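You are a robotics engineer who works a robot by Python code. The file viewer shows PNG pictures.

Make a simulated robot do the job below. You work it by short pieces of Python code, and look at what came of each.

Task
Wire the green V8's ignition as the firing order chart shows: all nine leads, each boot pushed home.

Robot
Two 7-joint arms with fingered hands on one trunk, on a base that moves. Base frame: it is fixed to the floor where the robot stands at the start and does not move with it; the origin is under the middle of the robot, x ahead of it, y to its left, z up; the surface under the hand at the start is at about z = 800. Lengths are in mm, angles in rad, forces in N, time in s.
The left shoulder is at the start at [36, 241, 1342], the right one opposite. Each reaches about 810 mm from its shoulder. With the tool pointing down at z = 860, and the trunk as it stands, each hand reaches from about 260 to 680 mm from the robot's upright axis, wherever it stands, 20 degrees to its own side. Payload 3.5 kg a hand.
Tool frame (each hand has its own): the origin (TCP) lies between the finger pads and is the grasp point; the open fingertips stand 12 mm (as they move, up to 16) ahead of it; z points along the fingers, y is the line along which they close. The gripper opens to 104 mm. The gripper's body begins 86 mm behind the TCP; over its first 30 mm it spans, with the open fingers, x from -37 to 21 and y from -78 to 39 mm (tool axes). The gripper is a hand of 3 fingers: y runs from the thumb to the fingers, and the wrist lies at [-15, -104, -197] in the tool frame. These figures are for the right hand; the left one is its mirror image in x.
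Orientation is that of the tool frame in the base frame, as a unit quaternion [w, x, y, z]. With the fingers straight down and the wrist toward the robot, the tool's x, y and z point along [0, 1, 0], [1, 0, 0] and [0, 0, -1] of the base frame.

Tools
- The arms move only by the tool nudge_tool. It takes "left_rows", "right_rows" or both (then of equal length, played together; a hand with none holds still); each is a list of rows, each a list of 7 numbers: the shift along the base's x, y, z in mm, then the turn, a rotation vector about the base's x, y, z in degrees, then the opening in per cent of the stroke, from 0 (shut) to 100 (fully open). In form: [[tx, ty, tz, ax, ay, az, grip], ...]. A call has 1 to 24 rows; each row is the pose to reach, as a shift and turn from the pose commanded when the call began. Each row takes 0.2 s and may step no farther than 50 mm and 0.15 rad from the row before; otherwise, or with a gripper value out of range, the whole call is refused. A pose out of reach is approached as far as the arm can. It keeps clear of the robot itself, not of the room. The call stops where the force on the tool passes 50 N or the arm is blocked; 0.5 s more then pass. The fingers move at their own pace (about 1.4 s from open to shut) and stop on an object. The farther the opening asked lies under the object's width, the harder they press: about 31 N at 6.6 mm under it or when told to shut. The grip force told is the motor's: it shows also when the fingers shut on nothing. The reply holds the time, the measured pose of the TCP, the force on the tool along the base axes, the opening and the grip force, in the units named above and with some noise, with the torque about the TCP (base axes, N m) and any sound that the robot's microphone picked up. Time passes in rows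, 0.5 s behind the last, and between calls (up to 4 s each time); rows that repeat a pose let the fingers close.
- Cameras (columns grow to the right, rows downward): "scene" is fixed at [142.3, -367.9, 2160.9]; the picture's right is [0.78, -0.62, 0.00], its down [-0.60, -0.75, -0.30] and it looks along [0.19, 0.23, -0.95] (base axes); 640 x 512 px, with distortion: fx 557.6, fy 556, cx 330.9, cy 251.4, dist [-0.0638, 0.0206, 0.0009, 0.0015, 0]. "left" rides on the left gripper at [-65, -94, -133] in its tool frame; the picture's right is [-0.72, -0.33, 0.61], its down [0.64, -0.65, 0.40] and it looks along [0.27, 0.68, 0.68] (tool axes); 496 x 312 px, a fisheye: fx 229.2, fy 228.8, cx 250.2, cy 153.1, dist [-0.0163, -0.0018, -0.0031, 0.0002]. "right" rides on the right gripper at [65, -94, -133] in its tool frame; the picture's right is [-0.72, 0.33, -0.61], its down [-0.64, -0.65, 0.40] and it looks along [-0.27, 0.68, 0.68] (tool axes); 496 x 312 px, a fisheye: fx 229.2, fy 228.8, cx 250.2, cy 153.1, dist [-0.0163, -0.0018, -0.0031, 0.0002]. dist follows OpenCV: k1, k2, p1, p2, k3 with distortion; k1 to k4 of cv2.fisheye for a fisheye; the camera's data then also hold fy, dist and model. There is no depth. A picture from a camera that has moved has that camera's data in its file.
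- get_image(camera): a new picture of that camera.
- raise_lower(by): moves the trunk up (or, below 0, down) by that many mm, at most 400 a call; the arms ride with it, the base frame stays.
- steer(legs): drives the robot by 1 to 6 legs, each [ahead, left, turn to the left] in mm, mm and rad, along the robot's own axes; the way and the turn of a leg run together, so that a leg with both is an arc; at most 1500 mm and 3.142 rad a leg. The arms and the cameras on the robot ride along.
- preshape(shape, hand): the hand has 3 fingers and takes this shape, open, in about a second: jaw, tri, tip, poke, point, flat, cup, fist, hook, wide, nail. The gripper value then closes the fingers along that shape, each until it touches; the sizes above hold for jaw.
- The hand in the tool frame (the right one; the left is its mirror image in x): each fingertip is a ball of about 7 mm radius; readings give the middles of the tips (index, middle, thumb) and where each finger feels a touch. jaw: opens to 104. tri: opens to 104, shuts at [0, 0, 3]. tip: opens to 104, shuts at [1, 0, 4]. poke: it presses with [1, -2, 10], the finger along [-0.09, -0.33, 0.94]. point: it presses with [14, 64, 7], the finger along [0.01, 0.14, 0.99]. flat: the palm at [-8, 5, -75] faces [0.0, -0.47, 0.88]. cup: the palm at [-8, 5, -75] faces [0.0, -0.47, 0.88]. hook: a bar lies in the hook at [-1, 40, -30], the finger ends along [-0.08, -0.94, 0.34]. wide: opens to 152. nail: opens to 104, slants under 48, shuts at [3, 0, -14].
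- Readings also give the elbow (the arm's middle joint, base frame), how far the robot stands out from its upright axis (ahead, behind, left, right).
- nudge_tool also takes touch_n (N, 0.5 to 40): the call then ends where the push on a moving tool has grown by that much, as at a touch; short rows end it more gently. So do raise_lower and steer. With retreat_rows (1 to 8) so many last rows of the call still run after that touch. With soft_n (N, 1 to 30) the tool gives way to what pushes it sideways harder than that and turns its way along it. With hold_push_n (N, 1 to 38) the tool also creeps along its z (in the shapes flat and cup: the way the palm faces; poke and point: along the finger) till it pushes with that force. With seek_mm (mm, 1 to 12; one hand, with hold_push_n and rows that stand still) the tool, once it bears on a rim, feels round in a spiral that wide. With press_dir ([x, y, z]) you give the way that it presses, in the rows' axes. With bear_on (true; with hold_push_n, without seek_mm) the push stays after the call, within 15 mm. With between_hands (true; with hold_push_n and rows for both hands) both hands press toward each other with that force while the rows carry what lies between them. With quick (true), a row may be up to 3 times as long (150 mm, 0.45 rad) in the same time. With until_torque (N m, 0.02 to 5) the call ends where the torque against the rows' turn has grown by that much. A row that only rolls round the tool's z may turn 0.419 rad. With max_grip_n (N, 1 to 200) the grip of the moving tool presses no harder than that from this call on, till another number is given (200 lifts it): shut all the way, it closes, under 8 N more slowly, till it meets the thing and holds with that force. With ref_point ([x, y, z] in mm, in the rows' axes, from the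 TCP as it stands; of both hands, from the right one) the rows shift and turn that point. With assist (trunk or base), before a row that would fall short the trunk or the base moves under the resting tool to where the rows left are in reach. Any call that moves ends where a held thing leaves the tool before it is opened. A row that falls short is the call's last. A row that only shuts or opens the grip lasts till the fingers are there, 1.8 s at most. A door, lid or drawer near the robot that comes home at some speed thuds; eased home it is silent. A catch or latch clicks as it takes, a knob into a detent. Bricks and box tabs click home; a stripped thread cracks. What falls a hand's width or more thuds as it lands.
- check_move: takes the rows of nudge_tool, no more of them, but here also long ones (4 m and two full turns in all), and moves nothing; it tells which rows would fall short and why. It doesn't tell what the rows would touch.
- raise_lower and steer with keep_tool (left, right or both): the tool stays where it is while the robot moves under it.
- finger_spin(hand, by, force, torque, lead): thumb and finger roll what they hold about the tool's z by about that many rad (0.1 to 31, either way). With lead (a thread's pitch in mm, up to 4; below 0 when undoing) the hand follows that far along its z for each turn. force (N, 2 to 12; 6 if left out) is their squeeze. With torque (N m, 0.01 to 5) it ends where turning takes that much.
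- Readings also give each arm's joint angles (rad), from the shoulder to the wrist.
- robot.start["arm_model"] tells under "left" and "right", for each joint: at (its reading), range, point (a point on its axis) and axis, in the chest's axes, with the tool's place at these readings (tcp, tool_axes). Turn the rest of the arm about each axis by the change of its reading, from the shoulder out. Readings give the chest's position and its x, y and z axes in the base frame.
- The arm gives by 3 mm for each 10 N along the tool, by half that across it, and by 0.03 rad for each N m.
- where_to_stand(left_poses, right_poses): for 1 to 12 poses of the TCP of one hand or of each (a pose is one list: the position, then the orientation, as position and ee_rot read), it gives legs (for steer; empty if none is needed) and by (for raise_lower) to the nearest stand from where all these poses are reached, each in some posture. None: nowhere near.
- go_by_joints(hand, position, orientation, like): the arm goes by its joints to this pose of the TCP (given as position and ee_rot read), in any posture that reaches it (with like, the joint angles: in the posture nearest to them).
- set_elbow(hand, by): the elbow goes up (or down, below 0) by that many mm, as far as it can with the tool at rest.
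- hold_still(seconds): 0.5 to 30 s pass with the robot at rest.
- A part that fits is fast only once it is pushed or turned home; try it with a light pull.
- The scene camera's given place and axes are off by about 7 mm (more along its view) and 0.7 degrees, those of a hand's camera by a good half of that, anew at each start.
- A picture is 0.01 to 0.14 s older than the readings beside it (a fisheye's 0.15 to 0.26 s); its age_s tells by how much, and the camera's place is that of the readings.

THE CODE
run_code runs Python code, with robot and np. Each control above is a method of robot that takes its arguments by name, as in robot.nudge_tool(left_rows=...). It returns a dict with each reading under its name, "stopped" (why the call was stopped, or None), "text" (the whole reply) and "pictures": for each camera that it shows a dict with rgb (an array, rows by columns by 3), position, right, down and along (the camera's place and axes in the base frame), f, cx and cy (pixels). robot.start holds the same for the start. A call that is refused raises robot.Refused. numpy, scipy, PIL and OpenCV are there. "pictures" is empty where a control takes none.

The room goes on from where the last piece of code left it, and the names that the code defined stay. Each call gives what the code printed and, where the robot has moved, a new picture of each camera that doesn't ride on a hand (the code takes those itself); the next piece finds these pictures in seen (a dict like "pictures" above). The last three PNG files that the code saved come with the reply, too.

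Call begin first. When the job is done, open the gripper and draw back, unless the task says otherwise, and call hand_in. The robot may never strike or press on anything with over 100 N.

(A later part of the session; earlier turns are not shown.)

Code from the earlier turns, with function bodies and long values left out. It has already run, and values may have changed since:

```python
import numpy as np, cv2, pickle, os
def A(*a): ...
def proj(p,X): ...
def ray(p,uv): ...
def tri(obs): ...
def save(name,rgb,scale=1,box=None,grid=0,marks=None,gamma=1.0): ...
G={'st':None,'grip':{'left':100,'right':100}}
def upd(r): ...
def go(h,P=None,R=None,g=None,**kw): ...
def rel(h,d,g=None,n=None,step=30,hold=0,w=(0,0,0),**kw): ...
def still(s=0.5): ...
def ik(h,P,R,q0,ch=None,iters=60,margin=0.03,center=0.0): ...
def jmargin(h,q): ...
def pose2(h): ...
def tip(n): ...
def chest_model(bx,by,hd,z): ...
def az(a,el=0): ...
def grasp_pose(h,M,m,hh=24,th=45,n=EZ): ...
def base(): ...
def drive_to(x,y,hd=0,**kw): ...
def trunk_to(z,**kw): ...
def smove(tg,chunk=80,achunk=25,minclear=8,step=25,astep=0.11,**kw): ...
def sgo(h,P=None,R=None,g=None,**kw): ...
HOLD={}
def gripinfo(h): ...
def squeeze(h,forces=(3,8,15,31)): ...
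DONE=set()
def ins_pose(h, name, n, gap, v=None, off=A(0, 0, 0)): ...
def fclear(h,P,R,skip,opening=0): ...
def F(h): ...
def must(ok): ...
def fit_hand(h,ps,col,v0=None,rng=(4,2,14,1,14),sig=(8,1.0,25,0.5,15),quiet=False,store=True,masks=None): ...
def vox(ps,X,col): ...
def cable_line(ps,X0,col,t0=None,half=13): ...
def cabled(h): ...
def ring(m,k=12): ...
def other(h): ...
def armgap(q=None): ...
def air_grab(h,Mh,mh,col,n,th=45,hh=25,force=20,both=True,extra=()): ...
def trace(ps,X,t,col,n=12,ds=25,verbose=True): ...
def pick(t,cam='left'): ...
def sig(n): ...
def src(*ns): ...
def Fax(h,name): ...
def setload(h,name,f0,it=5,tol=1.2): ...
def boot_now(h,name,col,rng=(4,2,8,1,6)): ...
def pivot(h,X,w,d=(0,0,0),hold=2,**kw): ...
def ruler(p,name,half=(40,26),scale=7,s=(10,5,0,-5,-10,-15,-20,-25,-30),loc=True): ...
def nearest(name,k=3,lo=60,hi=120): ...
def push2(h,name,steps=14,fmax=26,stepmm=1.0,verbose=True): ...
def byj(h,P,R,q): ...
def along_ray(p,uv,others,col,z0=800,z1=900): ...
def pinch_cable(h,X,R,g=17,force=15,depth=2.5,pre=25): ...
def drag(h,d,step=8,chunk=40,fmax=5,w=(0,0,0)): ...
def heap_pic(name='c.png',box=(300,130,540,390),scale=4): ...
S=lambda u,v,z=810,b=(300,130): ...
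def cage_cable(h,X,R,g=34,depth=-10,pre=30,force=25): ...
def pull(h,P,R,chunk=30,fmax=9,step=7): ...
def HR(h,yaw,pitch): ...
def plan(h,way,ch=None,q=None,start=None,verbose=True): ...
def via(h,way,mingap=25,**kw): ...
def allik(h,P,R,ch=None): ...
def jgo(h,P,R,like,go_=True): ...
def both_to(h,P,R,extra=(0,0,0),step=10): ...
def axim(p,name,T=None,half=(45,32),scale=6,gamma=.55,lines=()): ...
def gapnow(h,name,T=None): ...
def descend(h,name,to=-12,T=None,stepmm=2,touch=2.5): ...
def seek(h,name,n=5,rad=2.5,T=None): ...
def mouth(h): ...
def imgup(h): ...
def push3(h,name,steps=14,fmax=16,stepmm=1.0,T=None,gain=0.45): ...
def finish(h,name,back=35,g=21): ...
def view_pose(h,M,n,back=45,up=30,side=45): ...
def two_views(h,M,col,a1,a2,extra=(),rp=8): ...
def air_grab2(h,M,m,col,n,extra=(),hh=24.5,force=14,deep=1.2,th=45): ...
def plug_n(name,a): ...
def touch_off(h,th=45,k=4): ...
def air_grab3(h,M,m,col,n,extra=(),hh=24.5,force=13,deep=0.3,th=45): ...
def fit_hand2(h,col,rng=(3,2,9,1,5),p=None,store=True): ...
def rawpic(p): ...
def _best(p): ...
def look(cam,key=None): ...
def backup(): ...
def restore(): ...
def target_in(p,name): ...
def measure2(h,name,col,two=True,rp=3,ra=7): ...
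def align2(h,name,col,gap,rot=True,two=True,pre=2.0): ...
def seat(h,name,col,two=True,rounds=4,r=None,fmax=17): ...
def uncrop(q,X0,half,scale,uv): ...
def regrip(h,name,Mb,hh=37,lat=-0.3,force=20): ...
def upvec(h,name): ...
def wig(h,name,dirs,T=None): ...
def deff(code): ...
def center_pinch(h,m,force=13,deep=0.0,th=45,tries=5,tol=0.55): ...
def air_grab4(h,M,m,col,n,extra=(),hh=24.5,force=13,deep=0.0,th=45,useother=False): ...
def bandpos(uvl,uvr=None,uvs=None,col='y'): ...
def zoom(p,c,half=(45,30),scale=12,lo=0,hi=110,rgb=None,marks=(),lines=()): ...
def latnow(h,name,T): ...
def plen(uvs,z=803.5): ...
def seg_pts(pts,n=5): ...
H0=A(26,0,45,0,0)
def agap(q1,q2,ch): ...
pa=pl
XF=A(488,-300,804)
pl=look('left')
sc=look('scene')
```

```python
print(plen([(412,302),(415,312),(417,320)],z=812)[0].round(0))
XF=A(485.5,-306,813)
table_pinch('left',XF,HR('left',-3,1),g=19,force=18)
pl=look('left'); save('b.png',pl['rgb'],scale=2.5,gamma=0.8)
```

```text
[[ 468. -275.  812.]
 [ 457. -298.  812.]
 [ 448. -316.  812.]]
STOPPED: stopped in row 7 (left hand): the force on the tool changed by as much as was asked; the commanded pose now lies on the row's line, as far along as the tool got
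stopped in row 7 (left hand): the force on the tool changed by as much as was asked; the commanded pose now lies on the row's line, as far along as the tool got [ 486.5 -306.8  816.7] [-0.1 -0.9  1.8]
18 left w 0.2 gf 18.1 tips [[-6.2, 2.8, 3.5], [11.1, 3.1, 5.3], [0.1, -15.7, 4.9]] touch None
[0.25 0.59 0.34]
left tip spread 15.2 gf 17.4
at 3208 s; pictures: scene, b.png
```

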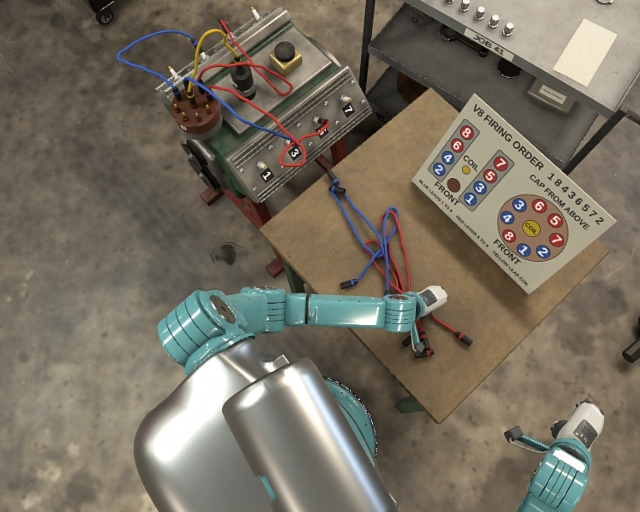

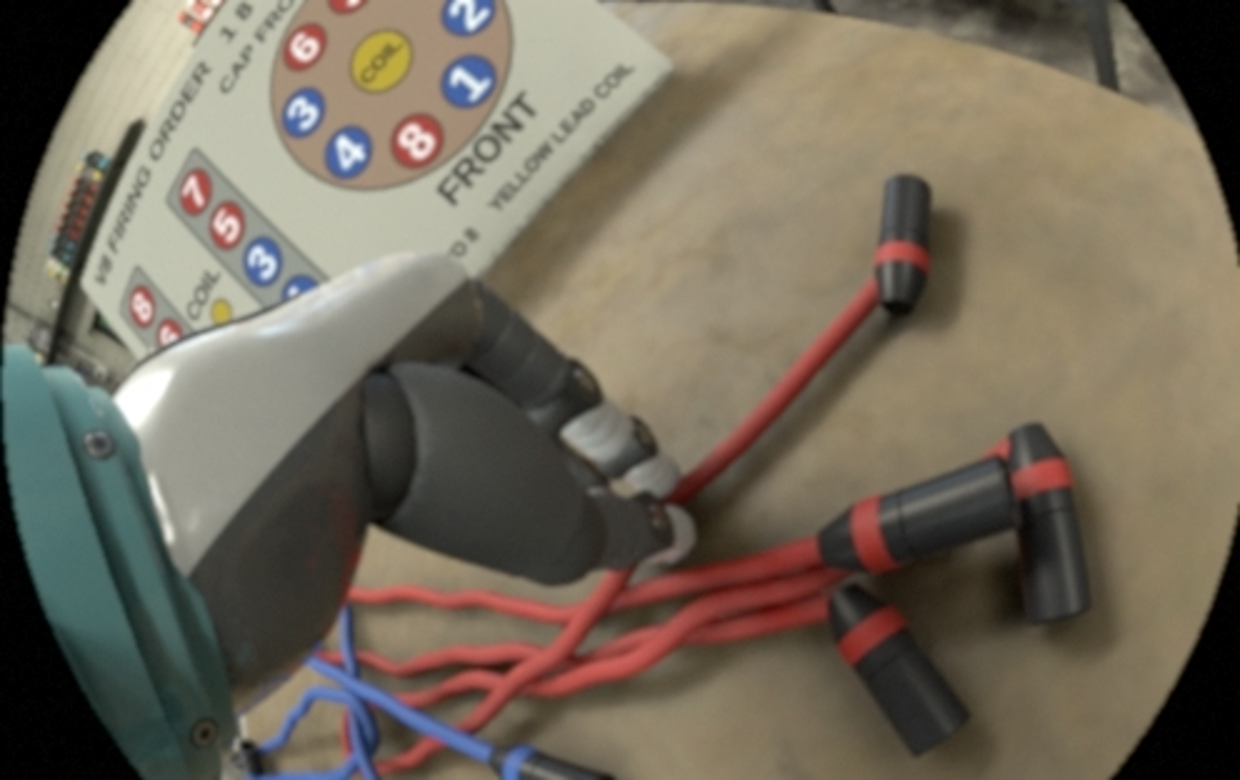

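```python
rel('left',(0,0,0),g=11,hold=3,max_grip_n=200)
rel('left',(-2,0,0),n=1)
r_=rel('left',(0,0,-7),n=5,hold=1,touch_n=3); print(pose2('left')[0],F('left').round(1))
rel('left',(0,0,0.3),n=1)
squeeze('left',(18,)); cabled('left')
pl=look('left'); save('b.png',pl['rgb'],scale=5,box=(200,140,340,260),gamma=0.8)
```

```text
STOPPED: stopped in row 4 (left hand): the force on the tool changed by as much as was asked; the commanded pose now lies on the row's line, as far along as the tool got
[ 483.67 -307.08  813.39] [ 0.  -0.6 -0.8]
18 left w 0.1 gf 17.8 tips [[-7.6, 5.6, 4.8], [11.4, 4.0, 5.1], [-0.1, -11.6, 4.0]] touch [None, None, [-2.2, -15.6, 12.6]]
left tip spread 16.4 gf 17.8
at 3214 s; pictures: scene, b.png
```

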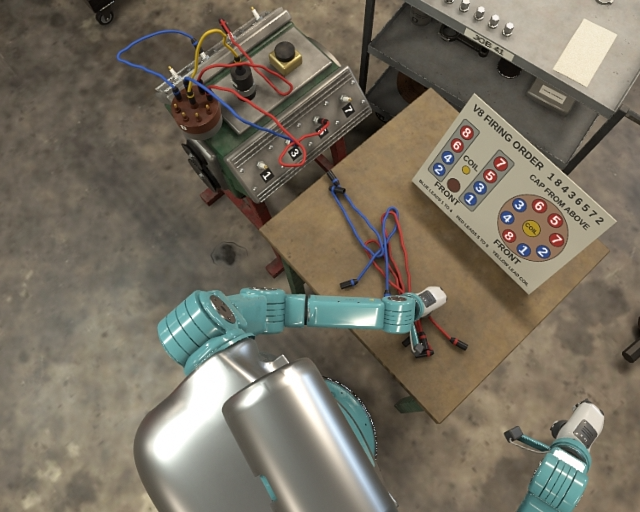

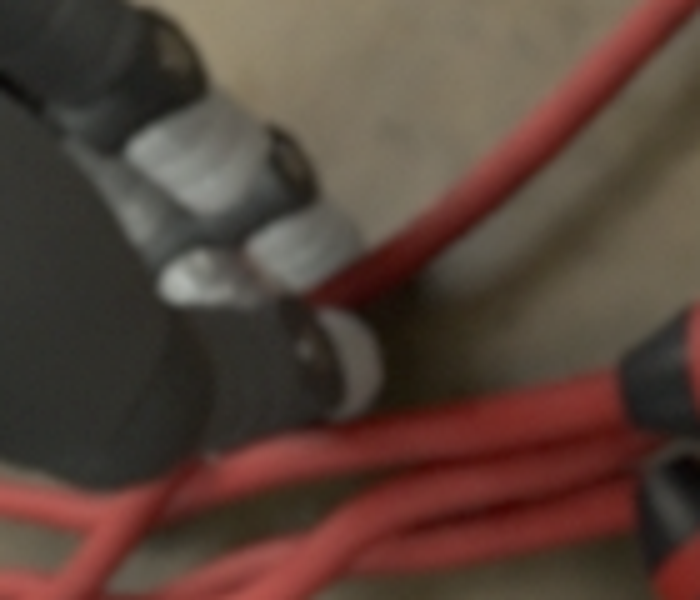

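```python
RF=HR('left',-3,1)
ok=pull('left',A(495,-345,830),RF,chunk=22,fmax=3,step=6)
if ok: ok=pull('left',A(512,-410,840),RF,chunk=24,fmax=3,step=6)
still(0.5); sc=look('scene'); save('a.png',sc['rgb'],scale=5,box=(310,160,510,390),gamma=0.8,grid=20)
pl=look('left'); save('b.png',pl['rgb'],scale=2,gamma=0.8)
```

```text
[ 491. -325.  823.] [-0.2  0.6 -0.4] [-0.2  0.3 -0.1] sp 15.6  76
[ 495. -344.  831.] [-0.   0.7 -0.2] [ 0.1 -0.2 -0.3] sp 15.6  84
[ 498. -366.  832.] [-0.2  1.  -0.3] [0.  0.  0.2] sp 15.6  85
[ 507. -388.  839.] [ 0.3 -0.3 -0.4] [ 0.1  0.4 -0.2] sp 15.6  92
[ 513. -409.  841.] [-0.2  0.6 -0.1] [0.2 0.4 0.1] sp 15.6  94
at 3222 s; pictures: scene, a.png, b.png
```

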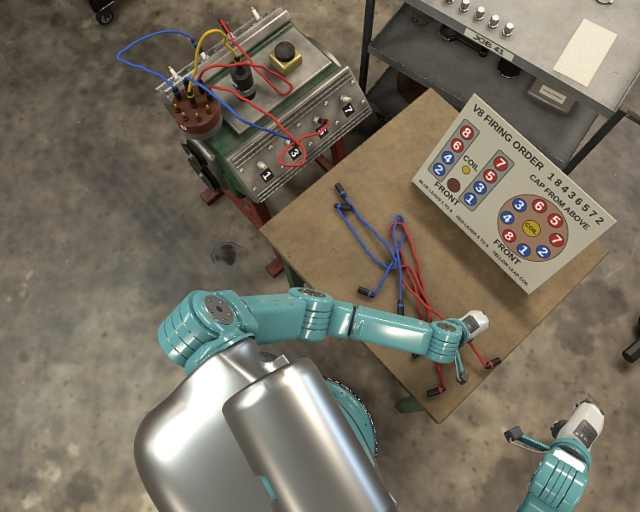

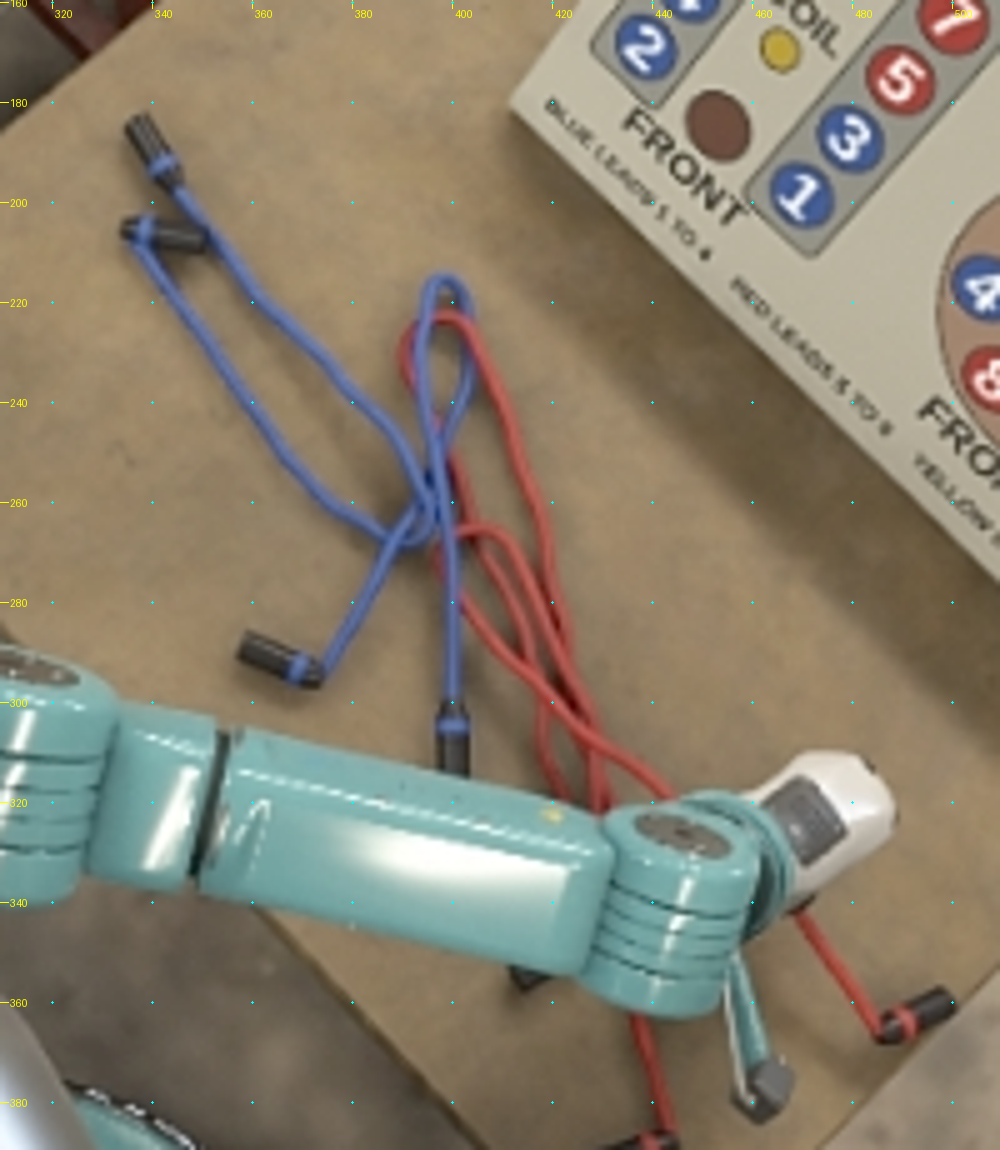

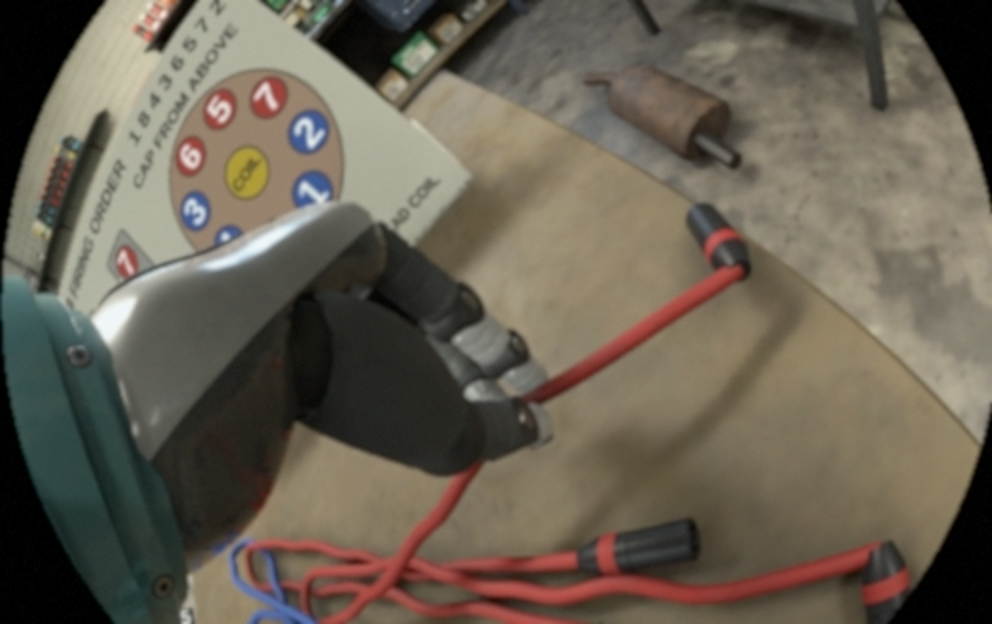

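```python
ok=pull('left',A(570,-440,880),RF,chunk=25,fmax=3,step=6)
if ok: ok=pull('left',A(585,-420,960),RF,chunk=30,fmax=3,step=7)
still(0.5); sc=look('scene'); save('a.png',sc['rgb'],scale=4,box=(310,160,540,420),gamma=0.8,grid=20)
pl=look('left'); save('b.png',pl['rgb'],scale=2,gamma=0.8)
```

```text
[ 527. -415.  850.] [ 0.3  0.  -0.2] [ 0.4 -0.  -0.1] sp 15.6  104
[ 541. -425.  861.] [-0.1 -0.2 -0.1] [ 0.5 -0.1  0. ] sp 15.6  115
[ 555. -433.  870.] [ 0.1  0.2 -0.5] [0.4 0.1 0.2] sp 15.6  123
[ 570. -440.  880.] [ 0.1 -0.2 -0.1] [ 0.3  0.1 -0.2] sp 15.6  133
[ 574. -435.  906.] [-0.5  0.1 -0.6] [ 0.4  0.4 -0.1] sp 15.6  159
[ 581. -426.  936.] [-0.2 -0.1 -0.5] [-0.1  0.  -0.3] sp 15.6  175
[ 586. -420.  959.] [-0.1  0.3 -0.6] [ 0.3 -0.6  0.4] sp 15.6  183
at 3233 s; pictures: scene, a.png, b.png
```

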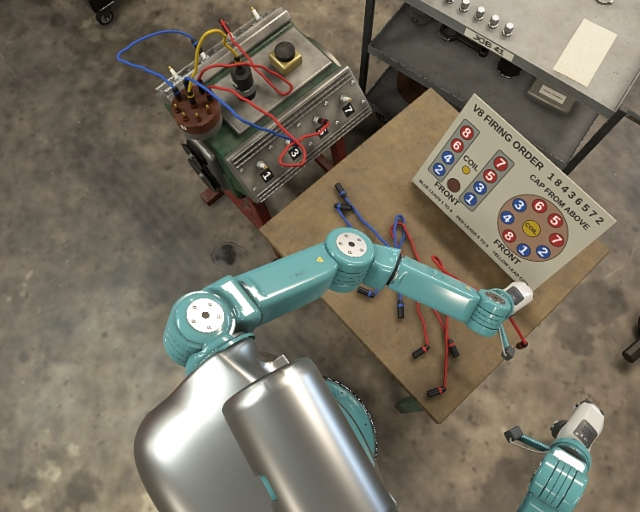

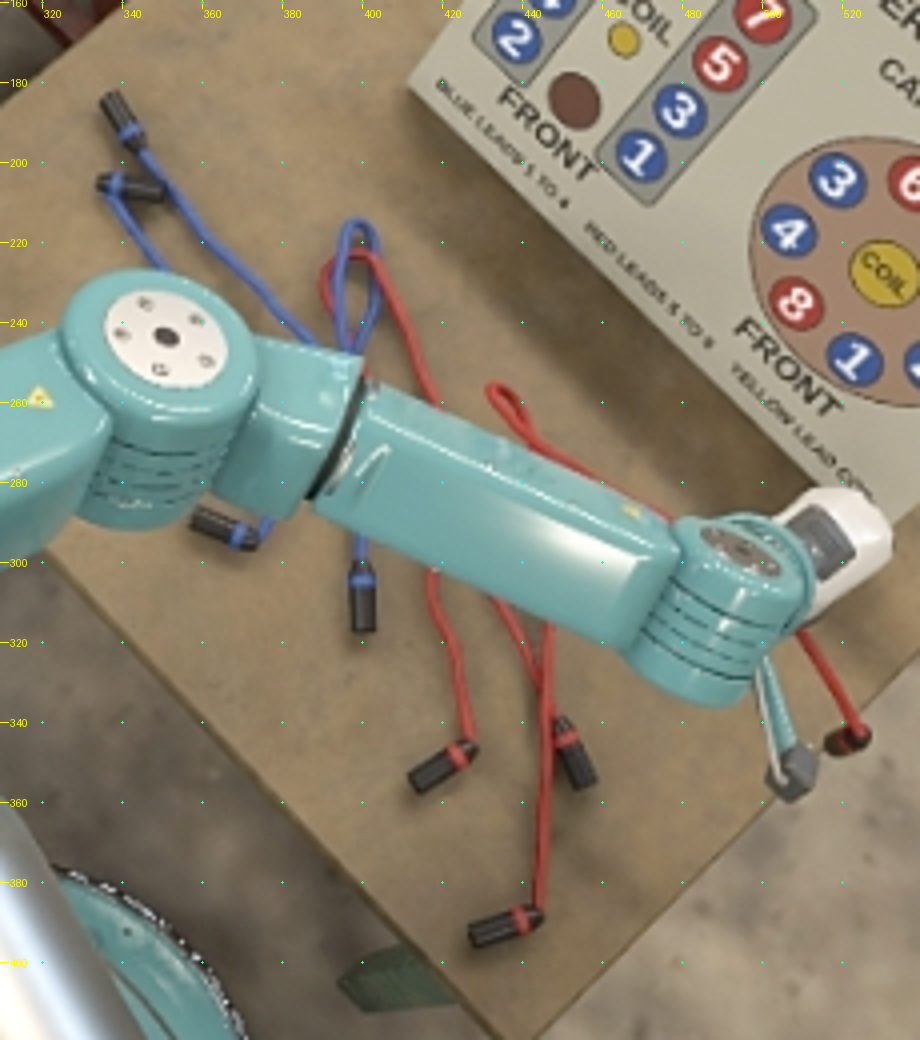

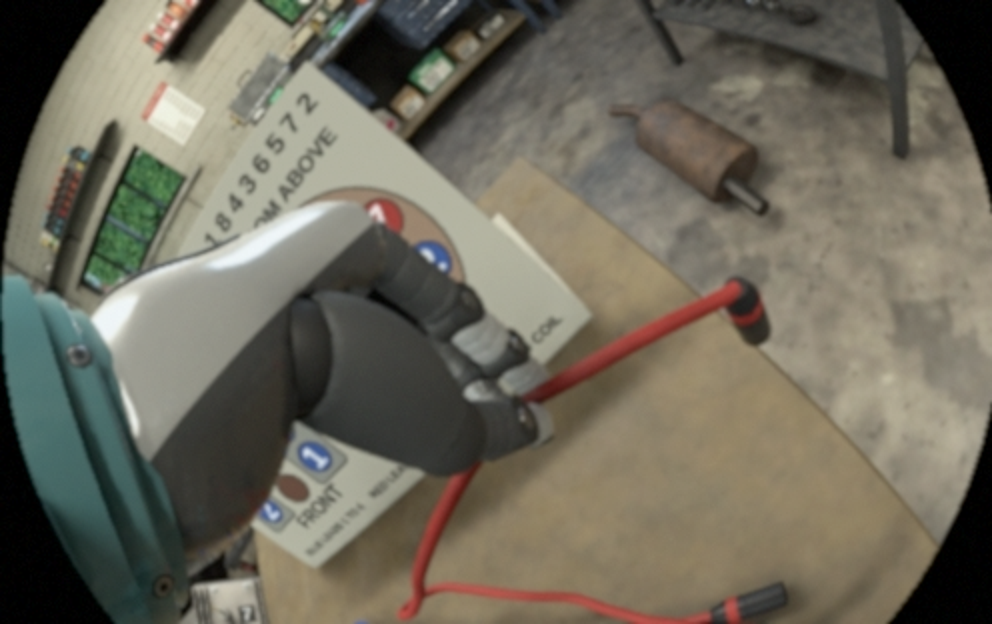

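```python
ok=pull('left',A(545,-370,1080),HR('left',0,6),chunk=45,fmax=3,step=9)
r_=upd(robot.raise_lower(by=150.)); cabled('left')
ok=pull('left',A(520,-330,1310),HR('left',0,10),chunk=45,fmax=3,step=8)
via('right',[(A(470,-620,1130),HR('right',50,25))],step=25)
still(1.5); sc=look('scene'); pl=look('left'); p=look('right')
save('b.png',pl['rgb'],scale=2,gamma=0.8); save('c.png',p['rgb'],scale=2,gamma=0.8)
```

```text
[ 575. -407.  990.] [ 0.6  0.5 -0.3] [-0.5  0.4 -0.1] sp 15.6  208
[ 565. -396. 1020.] [ 0.1 -0.1 -0.4] [-0.2 -0.1 -0.2] sp 15.6  234
[ 556. -382. 1049.] [-0.2  0.7 -0.2] [-0.2 -0.   0.2] sp 15.6  257
[ 545. -371. 1082.] [-0.3  0.8 -0.1] [-0.4 -0.1  0.4] sp 15.6  284
left tip spread 15.6 gf 18.1
[ 537. -359. 1257.] [-0.4 -0.1 -0.5] [-0.2 -0.6 -0. ] sp 15.3  387
[ 527. -341. 1283.] [-0.5 -0.4 -0.3] [-0.2 -0.2  0.1] sp 15.3  413
[ 519. -330. 1311.] [-0.3  0.4 -1. ] [-0.4 -0.3  0. ] sp 15.3  439
right path: margin 0.31 clear 406 armgap 177 [ 0.1  0.8 -0.3  1.8  1.5 -0.8 -0.9]
at 3253 s; pictures: scene, b.png, c.png
```

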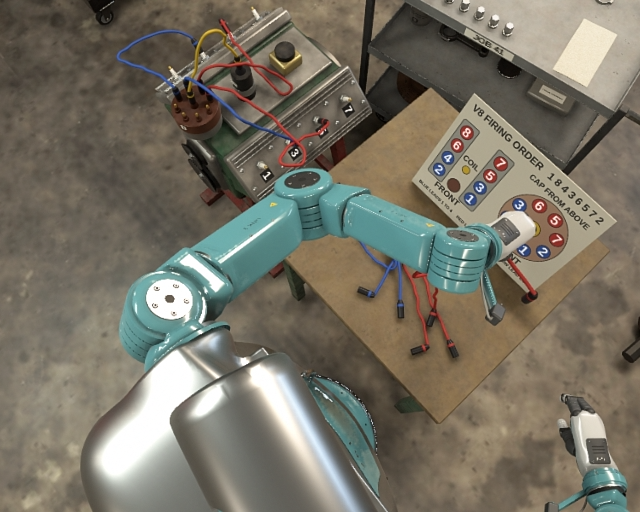

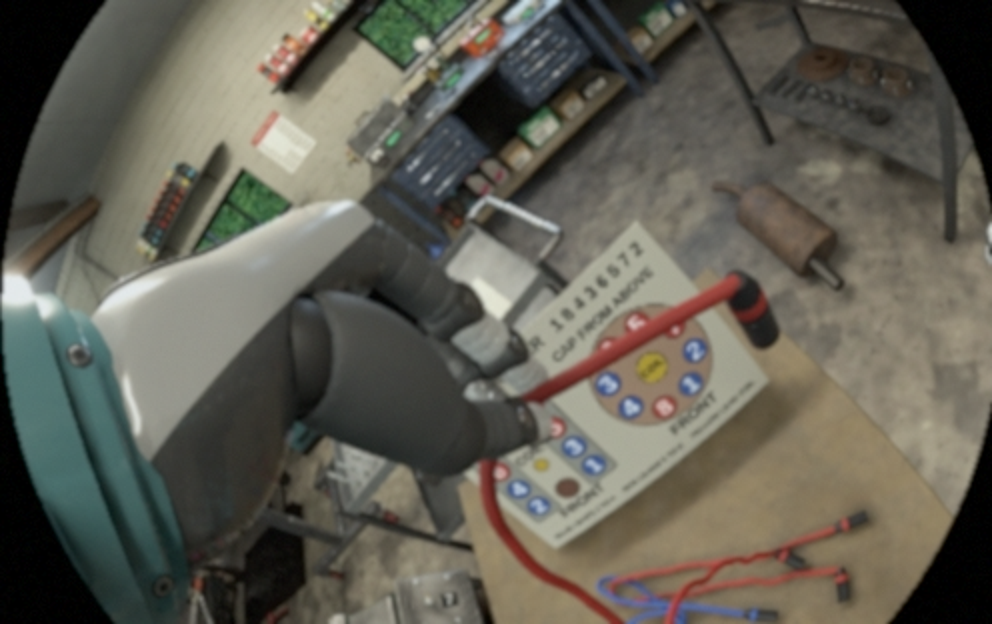

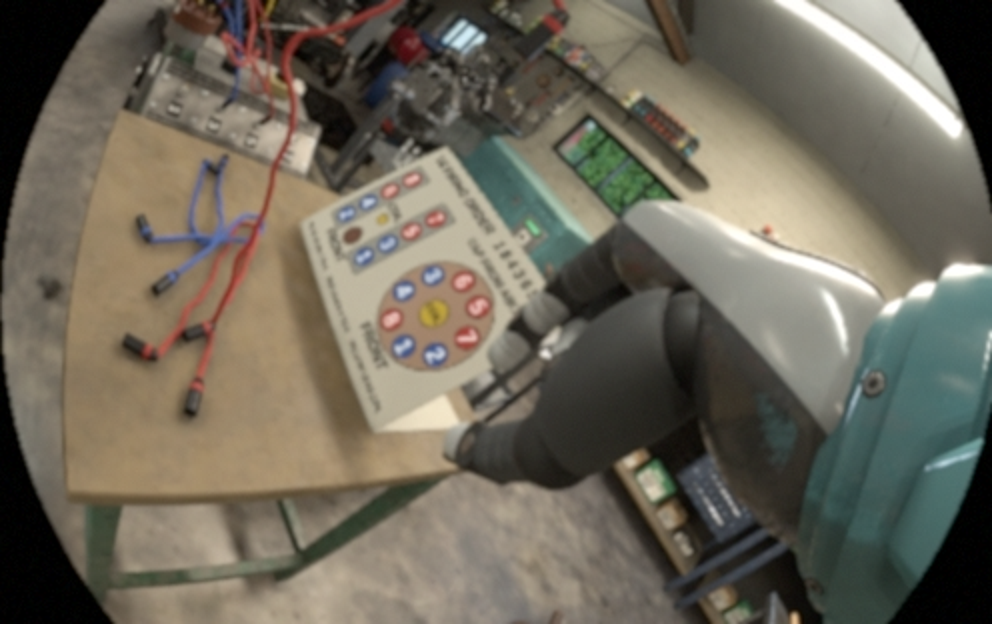

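```python
B,res=tri([(p,(101,165)),(sc,(431.5,320)),(pl,(394,277))]); print(B.round(0),res.round(1))
Bs,res=tri([(pl,(378,153)),(sc,(531,295))]); print('short',Bs.round(0),res.round(1)); print(pose2('left')[0])
for a_ in (215,230,245,260,275,296):
    print(a_,[fclear('right',*ins_pose('right','c7',az(a_),g_,v=v_),'c7',opening=o_) for g_,v_,o_ in ((5,H0,0),(-11,H0,0),(-11,H0,5),(-18,A(36.5,0,44,0,0),0))])
for uv in [(215,95),(225,107),(235,117),(245,124),(260,129),(275,134)]:
    pass
```

```text
[ 480. -338.  815.] [[-1.2 -0. ]
 [ 1.5 -1.6]
 [ 0.9  0.7]]
short [ 523. -425. 1251.] [[-1.6  0.5]
 [ 0.9  2.9]]
[ 518.61 -330.62 1310.58]
215 [(11.9, 'c0'), (8.4, 'c0'), (4.4, 'c0'), (8.4, 'c0')]
230 [(15.8, 'c0'), (13.5, 'c0'), (10.8, 'c0'), (13.5, 'c0')]
245 [(17.7, 'c5'), (11.3, 'c2'), (10.1, 'c2'), (14.6, 'c2')]
260 [(13.1, 'c5'), (9.8, 'c5'), (8.6, 'c2'), (9.8, 'c5')]
275 [(9.0, 'c5'), (5.4, 'c5'), (4.4, 'c5'), (5.4, 'c5')]
296 [(5.5, 'c5'), (1.7, 'c5'), (-2.4, 'c5'), (1.7, 'c5')]
at 3253 s; pictures: none, as the robot has not moved
```

```python
print(plan('left',[(A(500,-320,1420),HR('left',0,35))]))
must(sgo('left',A(500,-320,1420),HR('left',0,35),step=8,astep=0.05)); cabled('left')
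n7=az(238)
P,R=grasp_pose('right',A(465,-325,895),A(0,0,-1.),hh=27,th=44,n=n7)
Pv=P-R[:,2]*95+A(0,0,-10)
print(Pv,plan('right',[(Pv,R),(P,R)]))
print(allik('right',P,R))
```

```text
left path: margin 0.13 clear 479 armgap 288 [ 1.3  0.4 -1.2  2.2  0.2 -1.9  1.3]
(array([ 1.32,  0.41, -1.15,  2.24,  0.23, -1.87,  1.25]), np.float64(0.13475325955583184), 479, 288)
left tip spread 15.8 gf 17.7
right path fails in leg 1 [ 464. -327.  925.] [ 0.65 -0.08 -0.82  0.49  1.55 -1.13 -2.8 ]
[ 428.74 -383.03  982.85] None
[]
at 3257 s; pictures: scene
```

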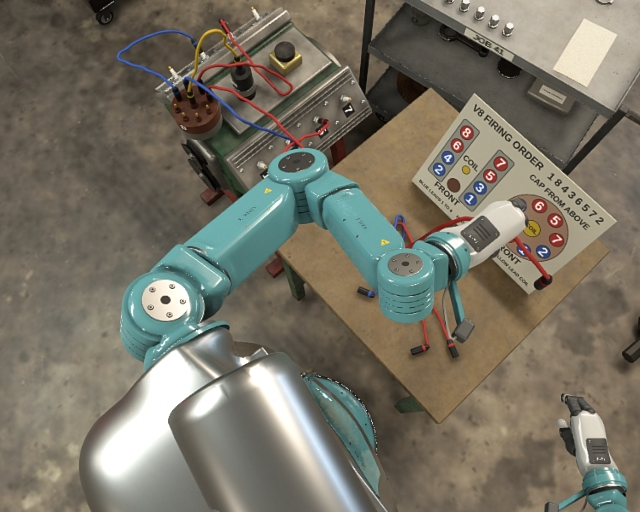

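```python
ql=A(G['st']['left_joint angles']); qr=A(G['st']['right_joint angles'])
Pc,Rc=ins_pose('right','c7',n7,-18,v=H0); Pc2=Pc+A(0,0,60)
res_=[]
for bx in (-40,-90,-140):
  for by in (380,460,540):
    for z in (1440,1500):
        ch=chest_model(bx,by,0,z)
        q,e,_=ik('right',Pc,Rc,A(.6,.2,-1,1,1.5,-1,-2.2),ch=ch,iters=80,center=0.1)
        if e>1: continue
        best_=None
        for yaw in (-20,0,20):
          for pit in (45,70):
            q2,e2,_=ik('left',tip('c7')+A(35,5,545),HR('left',yaw,pit),ql,ch=ch,iters=60,center=0.1)
            if e2<1:
                mg=float(np.min(jmargin('left',q2)))
                if best_ is None or mg>best_[0]: best_=(round(mg,2),yaw,pit,agap(q2,q,ch)[0])
        print(bx,by,z,round(float(np.min(jmargin('right',q))),2),q.round(1),best_)
```

```text
-40 380 1440 0.51 [ 0.6  0.3 -0.9  1.2  1.6 -1.1 -2.5] (0.28, 0, 45, 234)
-40 380 1500 0.25 [ 0.5  0.2 -0.9  0.9  1.6 -1.1 -2.8] (0.18, 20, 70, 161)
-40 460 1440 0.41 [ 0.5  0.4 -0.8  1.3  1.6 -1.2 -2.6] (0.33, -20, 45, 216)
-40 460 1500 0.18 [ 0.5  0.3 -0.8  1.   1.6 -1.3 -2.8] (0.29, -20, 45, 201)
-40 540 1440 0.28 [ 0.4  0.6 -0.7  1.3  1.7 -1.4 -2.7] (0.35, -20, 45, 176)
-40 540 1500 0.06 [ 0.5  0.4 -0.7  0.9  1.7 -1.4 -2.9] (0.35, -20, 70, 141)
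-90 380 1440 0.36 [ 0.7  0.2 -0.9  0.9  1.6 -1.2 -2.6] (0.35, -20, 45, 296)
-90 460 1440 0.29 [ 0.6  0.3 -0.8  1.   1.7 -1.3 -2.7] (0.45, -20, 45, 252)
-90 540 1440 0.17 [ 0.6  0.4 -0.7  0.9  1.7 -1.4 -2.8] (0.39, -20, 45, 216)
-140 460 1440 0.03 [ 0.9  0.1 -0.7  0.4  1.6 -1.4 -3. ] (0.59, -20, 45, 250)
at 3257 s; pictures: none, as the robot has not moved
```

```python
must(sgo('left',A(510,-350,1425),HR('left',-10,48),step=8,astep=0.05))
trunk_to(1400,keep_tool='left'); cabled('left'); print(pose2('left')[0],G['st']['left_joint angles'],pose2('right')[0])
P,R=grasp_pose('right',A(475,-350,900),A(0,0,-1.),hh=27,th=44,n=n7)
Pv=P-R[:,2]*100+A(0,-10,-10)
print(plan('right',[(Pv,R),(P,R)]))
via('right',[(Pv,R)],step=20)
still(1.5); sc=look('scene'); pl=look('left'); p=look('right')
save('c.png',p['rgb'],scale=2,gamma=0.8)
```

```text
left tip spread 15.8 gf 18.0
[ 509.79 -351.83 1427.16] [1.286, 0.326, -0.948, 2.243, 0.096, -1.71, 0.986] [ 469.26 -621.22 1047.34]
right path: margin 0.32 clear 159 armgap 248 [ 0.7  0.1 -0.8  0.8  1.6 -1.2 -2.7]
(array([ 0.73,  0.08, -0.84,  0.78,  1.57, -1.23, -2.68]), np.float64(0.3247348037706508), 159, 248)
right path: margin 0.61 clear 227 armgap 279 [ 0.6  0.4 -0.8  1.4  1.6 -1.3 -2.4]
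at 3273 s; pictures: scene, c.png
```

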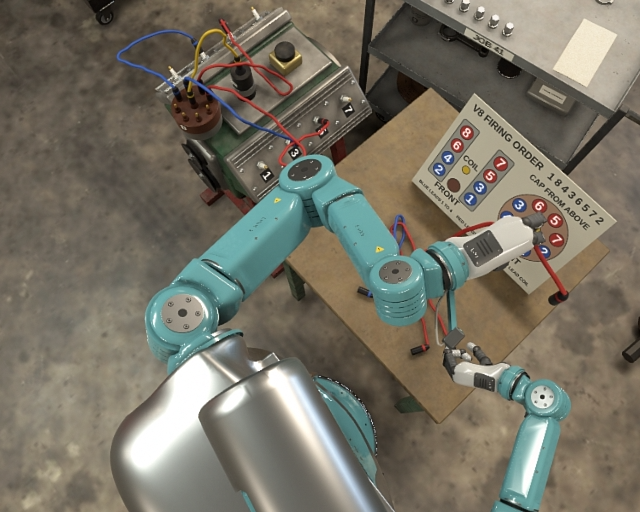

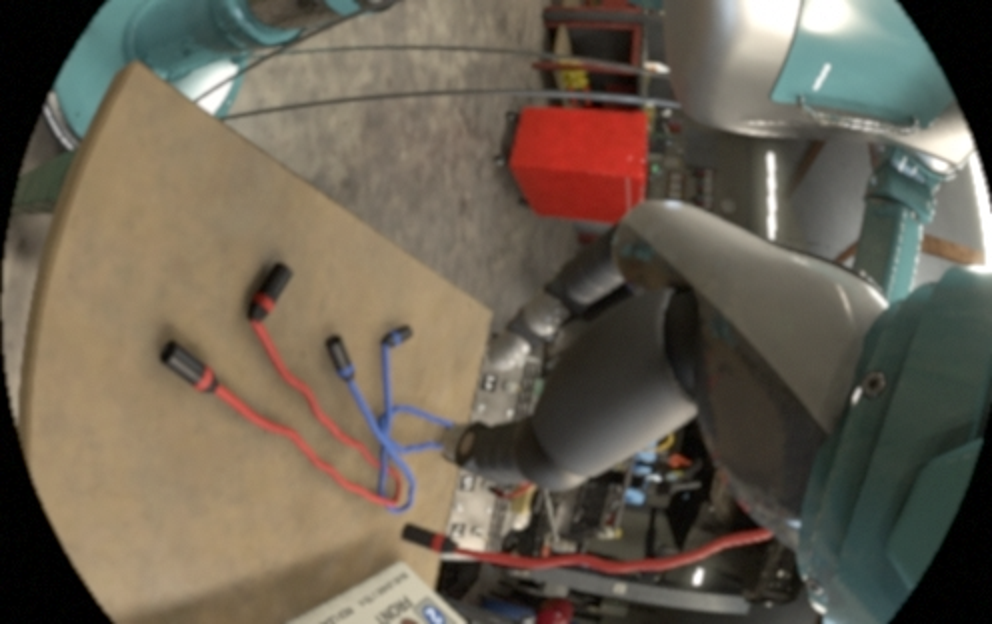

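```python
pa=p; print(pa['position'],ray(pa,(218,271)))
go('right',pose2('right')[0]+A(85,10,0),None,step=20)
still(1.5); p=look('right'); pl=look('left')
save('c.png',p['rgb'],scale=2,gamma=0.8); save('b.png',pl['rgb'],scale=2,gamma=0.8)
```

```text
[ 444.7  -593.29 1044.04] [ 0.31  0.9  -0.31]
at 3277 s; pictures: scene, c.png, b.png
```

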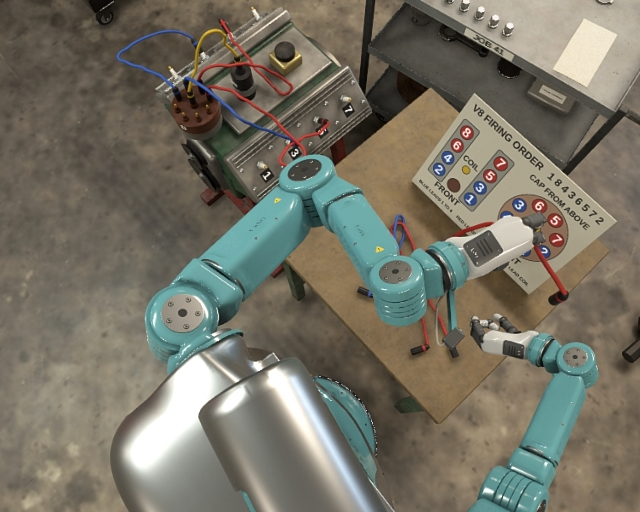

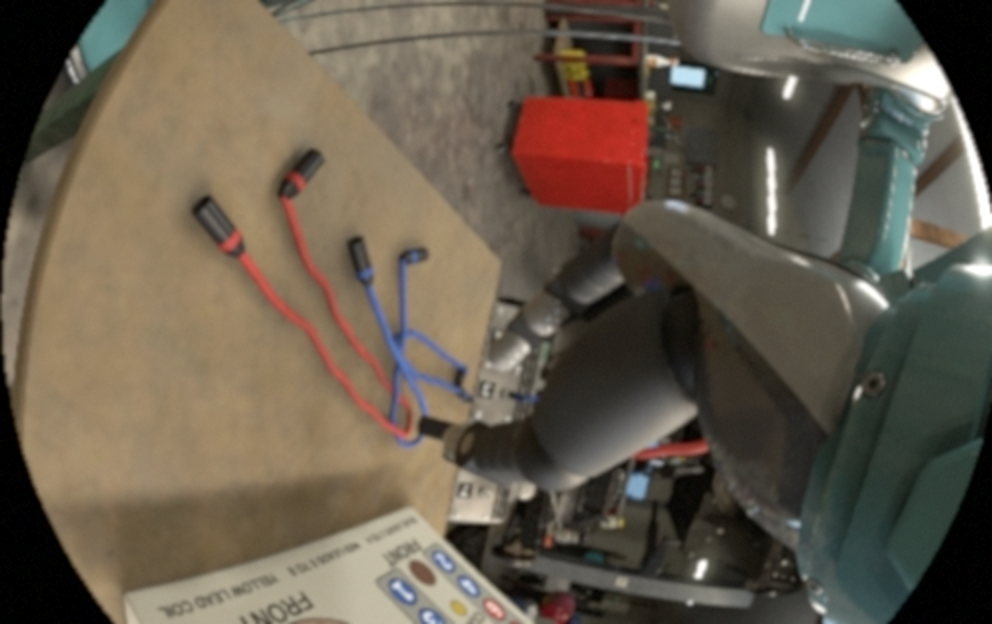

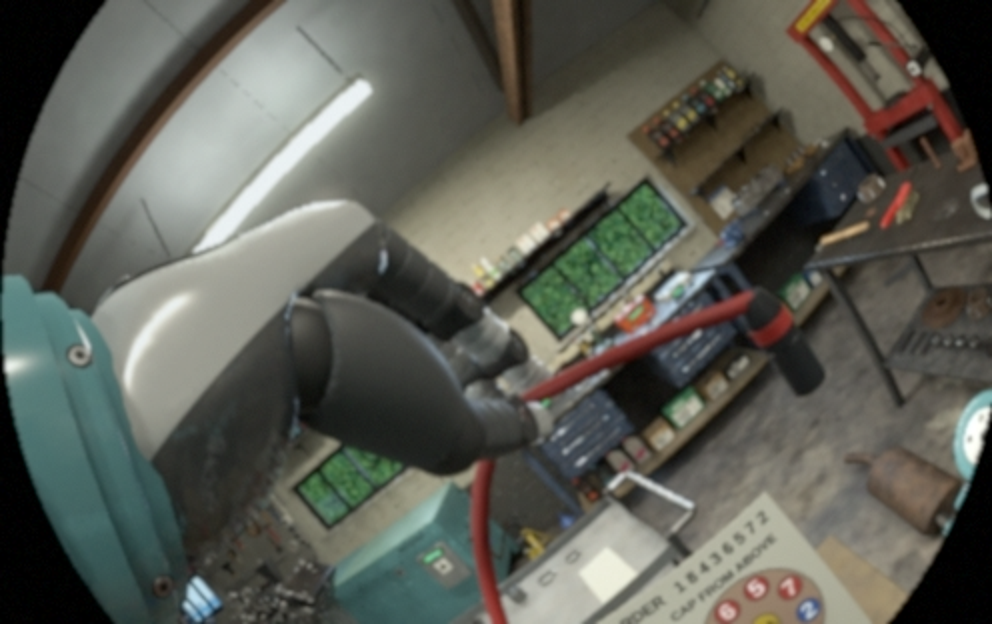

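```python
M,res=tri([(pa,(203.5,265.5)),(p,(211,213))]); print(M.round(0),res.round(1),(M-pose2('left')[0]).round(0))
```

```text
[ 555. -273.  908.] [[-0.7 -0.1]
 [ 0.6  0.1]] [  45.   78. -518.]
at 3277 s; pictures: none, as the robot has not moved
```

```python
qr=A(G['st']['right_joint angles'])
for d_ in (A(0,0,0),A(-30,-50,20)):
    print(plan('left',[(pose2('left')[0]+d_+A(0,0,0.1),pose2('left')[1])],verbose=False))
    for a_ in (195,210,225):
        P,R=grasp_pose('right',M+d_,A(0,0,-1.),hh=27,th=44,n=az(a_))
        q,e,_=ik('right',P,R,qr,iters=100,center=0.1); print(d_,a_,round(e,1),q.round(1),np.min(jmargin('right',q)).round(2))
```

```text
(array([ 1.3 ,  0.34, -0.97,  2.24,  0.11, -1.71,  1.01]), np.float64(0.26986835819768684), 478, 246)
[0. 0. 0.] 195 0.0 [ 0.8 -0.1 -1.2  0.8  1.3 -0.4 -1.7] 0.35
[0. 0. 0.] 210 0.0 [ 0.8 -0.2 -0.9  0.5  1.6 -0.7 -2.4] 0.22
[0. 0. 0.] 225 35.0 [ 1.  -0.3 -0.7  0.1  1.6 -1.  -2.9] 0.03
(array([ 1.41,  0.15, -1.03,  2.19,  0.08, -1.87,  1.04]), np.float64(0.14114919855067498), 505, 205)
[-30. -50.  20.] 195 0.0 [ 0.6  0.2 -1.   1.2  1.  -0.6 -1.5] 0.57
[-30. -50.  20.] 210 0.0 [ 0.7  0.1 -1.   1.1  1.4 -0.7 -2.1] 0.54
[-30. -50.  20.] 225 0.0 [ 0.8  0.  -0.9  0.8  1.6 -1.  -2.5] 0.43
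at 3277 s; pictures: none, as the robot has not moved
```

```python
d_=A(-22,-45,10)
go('left',pose2('left')[0]+d_,None,step=4)
Mq=M+d_
deff('''
def close_views(h,Mq,col,a1,a2,wait=2.5,rp=14):
    out=[]
    for a_ in (a1,a2):
        P,R=grasp_pose(h,Mq,A(0,0,-1.),hh=27,th=46,n=az(a_))
        via(h,[(P-R[:,2]*75+A(0,0,-18),R)],g=30,step=18)
        still(wait if a_==a1 else 0.8); out.append(look(h))
    M,m,s=fit_free(out,Mq,A(0,0,-1.),col,rp=rp,ra=6); print('mouth',M.round(1),m.round(2),round(s,1))
    sheet('a.png',showboot(out,M,m,half=35,scale=6),2)
    return M,m,out
''')
M,m,ps=close_views('right',Mq,'r',190,228)
```

```text
right path: margin 0.58 clear 205 armgap 224 [ 0.4  0.2 -0.9  1.6  0.6 -0.7 -1.3]
right path: margin 0.63 clear 206 armgap 223 [ 0.7  0.2 -0.9  1.1  1.6 -1.  -2.4]
mouth [ 534.2 -307.8  911.3] [ 0.01  0.02 -1.  ] 39.1
at 3289 s; pictures: scene, a.png
```

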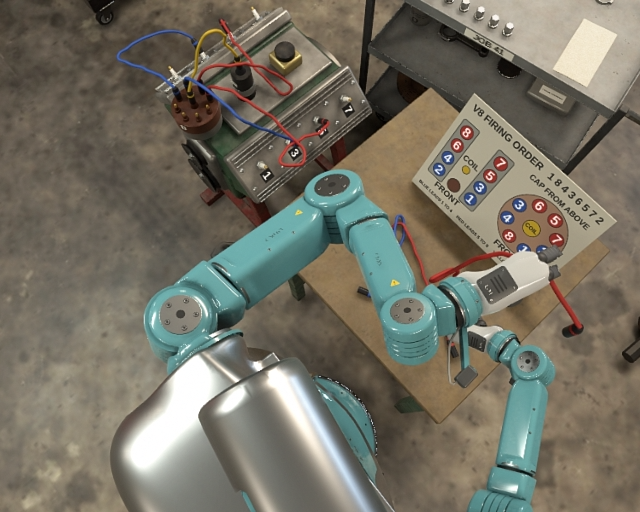

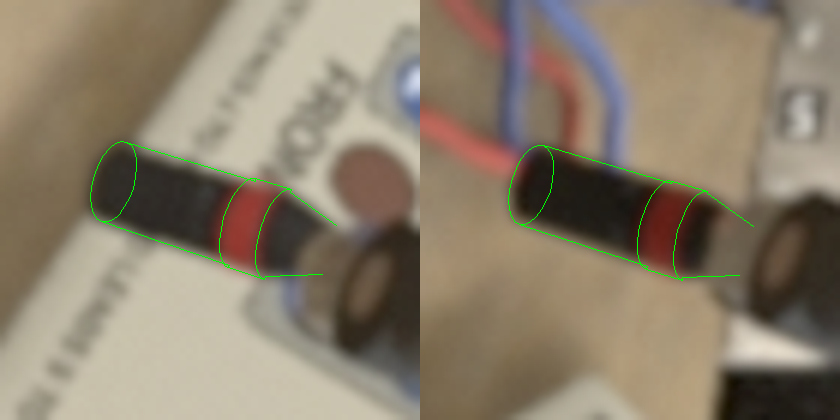

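```python
air_grab4('right',M,A(0,0,-1.),'r',az(220),extra=ps,hh=27,force=11,th=44,top=0)
print(HOLD['right'],F('left').round(1),F('right').round(1),G['st']['right_joint angles'])
```

```text
right path: margin 0.53 clear 178 armgap 217 [ 0.7  0.1 -0.9  1.   1.5 -0.9 -2.3]
boot [ 533.8 -307.7  911.1] (93.7, -88.7) score 39.2 in tool [26.7 -0.4 43.3 -1.   0.9]
4 right w 12.1 gf 3.9 tips [[1.2, 11.4, 3.9], [-8.6, -2.4, -52.4], [0.2, -15.7, 3.5]] touch [[1.6, 6.9, 2.5], None, [0.6, -10.4, 2.4]]
  touch offset 1.54
4 right w 8.6 gf 3.2 tips [[-0.1, 12.2, 4.7], [-8.5, -3.2, -52.0], [-0.4, -15.4, 2.7]] touch [[-0.2, 6.9, 4.3], None, [-0.6, -9.1, 3.8]]
  touch offset -1.00
4 right w 12.0 gf 4.0 tips [[1.4, 11.7, 4.4], [-9.5, -4.6, -53.6], [0.4, -15.3, 3.0]] touch [[1.4, 7.0, 4.2], None, [1.1, -8.8, 2.4]]
  touch offset 0.64
4 right w 9.4 gf 4.6 tips [[1.6, 11.9, 4.5], [-7.8, -4.1, -51.8], [0.4, -14.2, 2.1]] touch [[0.8, 6.6, 4.4], None, [0.6, -10.0, 3.4]]
  touch offset -0.12
8 right w 9.9 gf 7.6 tips [[1.6, 11.9, 4.5], [-7.9, -1.4, -57.5], [-0.2, -13.7, 3.5]] touch [[1.0, 7.3, 4.3], None, [0.7, -8.9, 2.5]]
11 right w 9.2 gf 10.8 tips [[1.6, 11.9, 4.5], [-7.7, -2.9, -59.2], [-0.2, -13.7, 3.5]] touch [[1.1, 8.2, 4.2], None, [0.4, -9.4, 3.5]]
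  full: offset 0.65 gf 10.9
right hold [30.6 -0.6 37.8 -1.  -2.7] gf 10.9
[30.57 -0.64 37.82 -0.99 -2.74] [-0.1  0.1 -0.6] [-0.   0.1 -0.7] [0.796, -0.024, -0.897, 0.674, 1.606, -0.922, -2.484]
at 3318 s; pictures: scene, a.png
```

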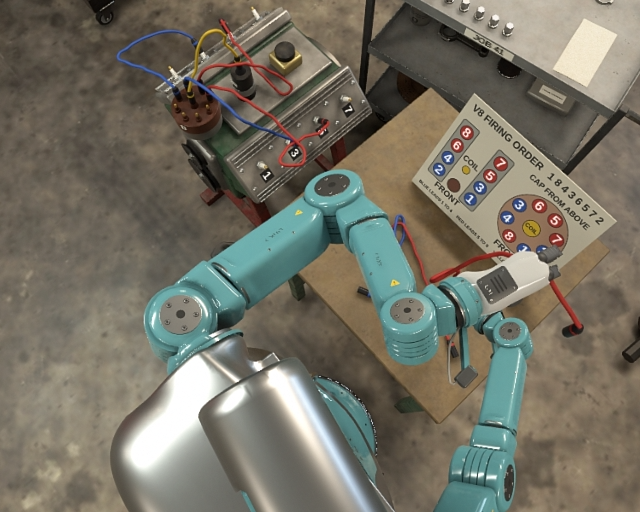

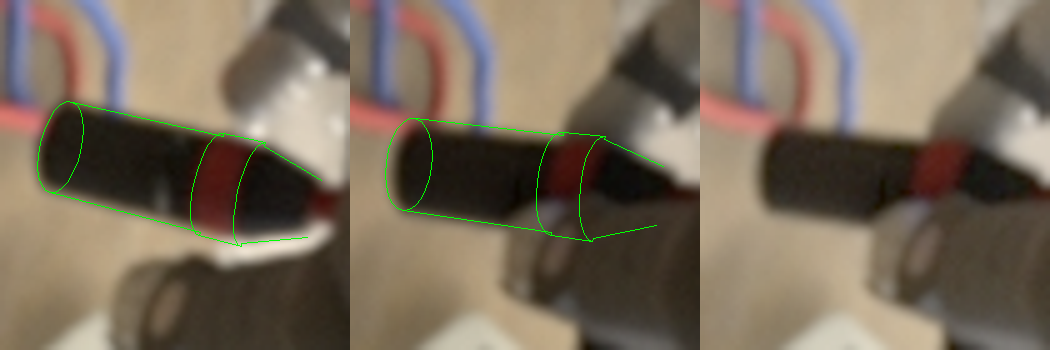

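```python
rel('right',(0,0,0),g=0,hold=1,max_grip_n=9)
p=look('right'); fit_hand('right',[p],'r',v0=A(28,0,42,-1,-2),rng=(4,3,10,1,10),sig=(8,3,25,.5,25))
trunk_to(1560)
b=base(); P0,R0=pose2('right'); Pl0,Rl0=pose2('left')
Pn,Rn=ins_pose('right','c7',n7,0)
Pr=A(b[0]+60+Pn[0]-30,b[1]-420+Pn[1],P0[2]+50)
Plh=Pr+A(45,-20,478)
print(Pr,Plh,plan('right',[(Pr,Rn)]),plan('left',[(Plh,HR('left',-8,48))]))
must(smove({'right':(Pr,Rn),'left':(Plh,HR('left',-8,48))},step=9,astep=0.05)); gripinfo('right'); cabled('left')
drive_to(-60,b[1],0); drive_to(-60,420,0)
print(base(),pose2('right')[0],pose2('left')[0]); gripinfo('right')
p=look('right'); save('c.png',p['rgb'],scale=2,gamma=0.8)
sc=look('scene'); save('a.png',sc['rgb'],scale=4,box=(110,20,330,200),gamma=0.8)
```

```text
right in hand: hh,off,theta,y,yaw [30.84 -3.05 39.51  0.21 -4.71] score 35.7 touch [[0.5, 6.9, 4.6], None, [0.1, -8.8, 3.9]] 
right path: margin 0.42 clear 346 armgap 217 [ 0.5  0.4 -0.7  1.5  1.5 -1.3 -2.2]
left path: margin 0.07 clear 610 armgap 173 [ 1.2 -0.2 -0.8  2.1 -0.3 -1.9  0.6]
[ 405.68 -407.99 1152.87] [ 450.68 -427.99 1630.87] (array([ 0.48,  0.39, -0.74,  1.48,  1.52, -1.29, -2.19]), np.float64(0.4186009686450644), 346, 217) (array([ 1.15, -0.24, -0.81,  2.12, -0.32, -1.94,  0.59]), np.float64(0.06944327753848989), 610, 173)
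right w 8.6 gf 9.3 tips [[1.2, 11.7, 4.2], [-7.7, -2.9, -59.2], [-0.2, -13.7, 3.5]] touch [[0.4, 6.5, 3.4], None, [0.1, -9.3, 2.8]]
left tip spread 15.8 gf 18.5
[-54.8  420.8   -0.01] [ 329.56  391.56 1152.36] [ 373.    370.64 1632.74]
right w 8.6 gf 9.1 tips [[1.2, 11.7, 4.2], [-7.7, -2.9, -59.2], [-0.2, -13.7, 3.5]] touch [[0.6, 7.2, 3.9], None, [0.4, -9.1, 3.3]]
at 3338 s; pictures: scene, c.png, a.png
```

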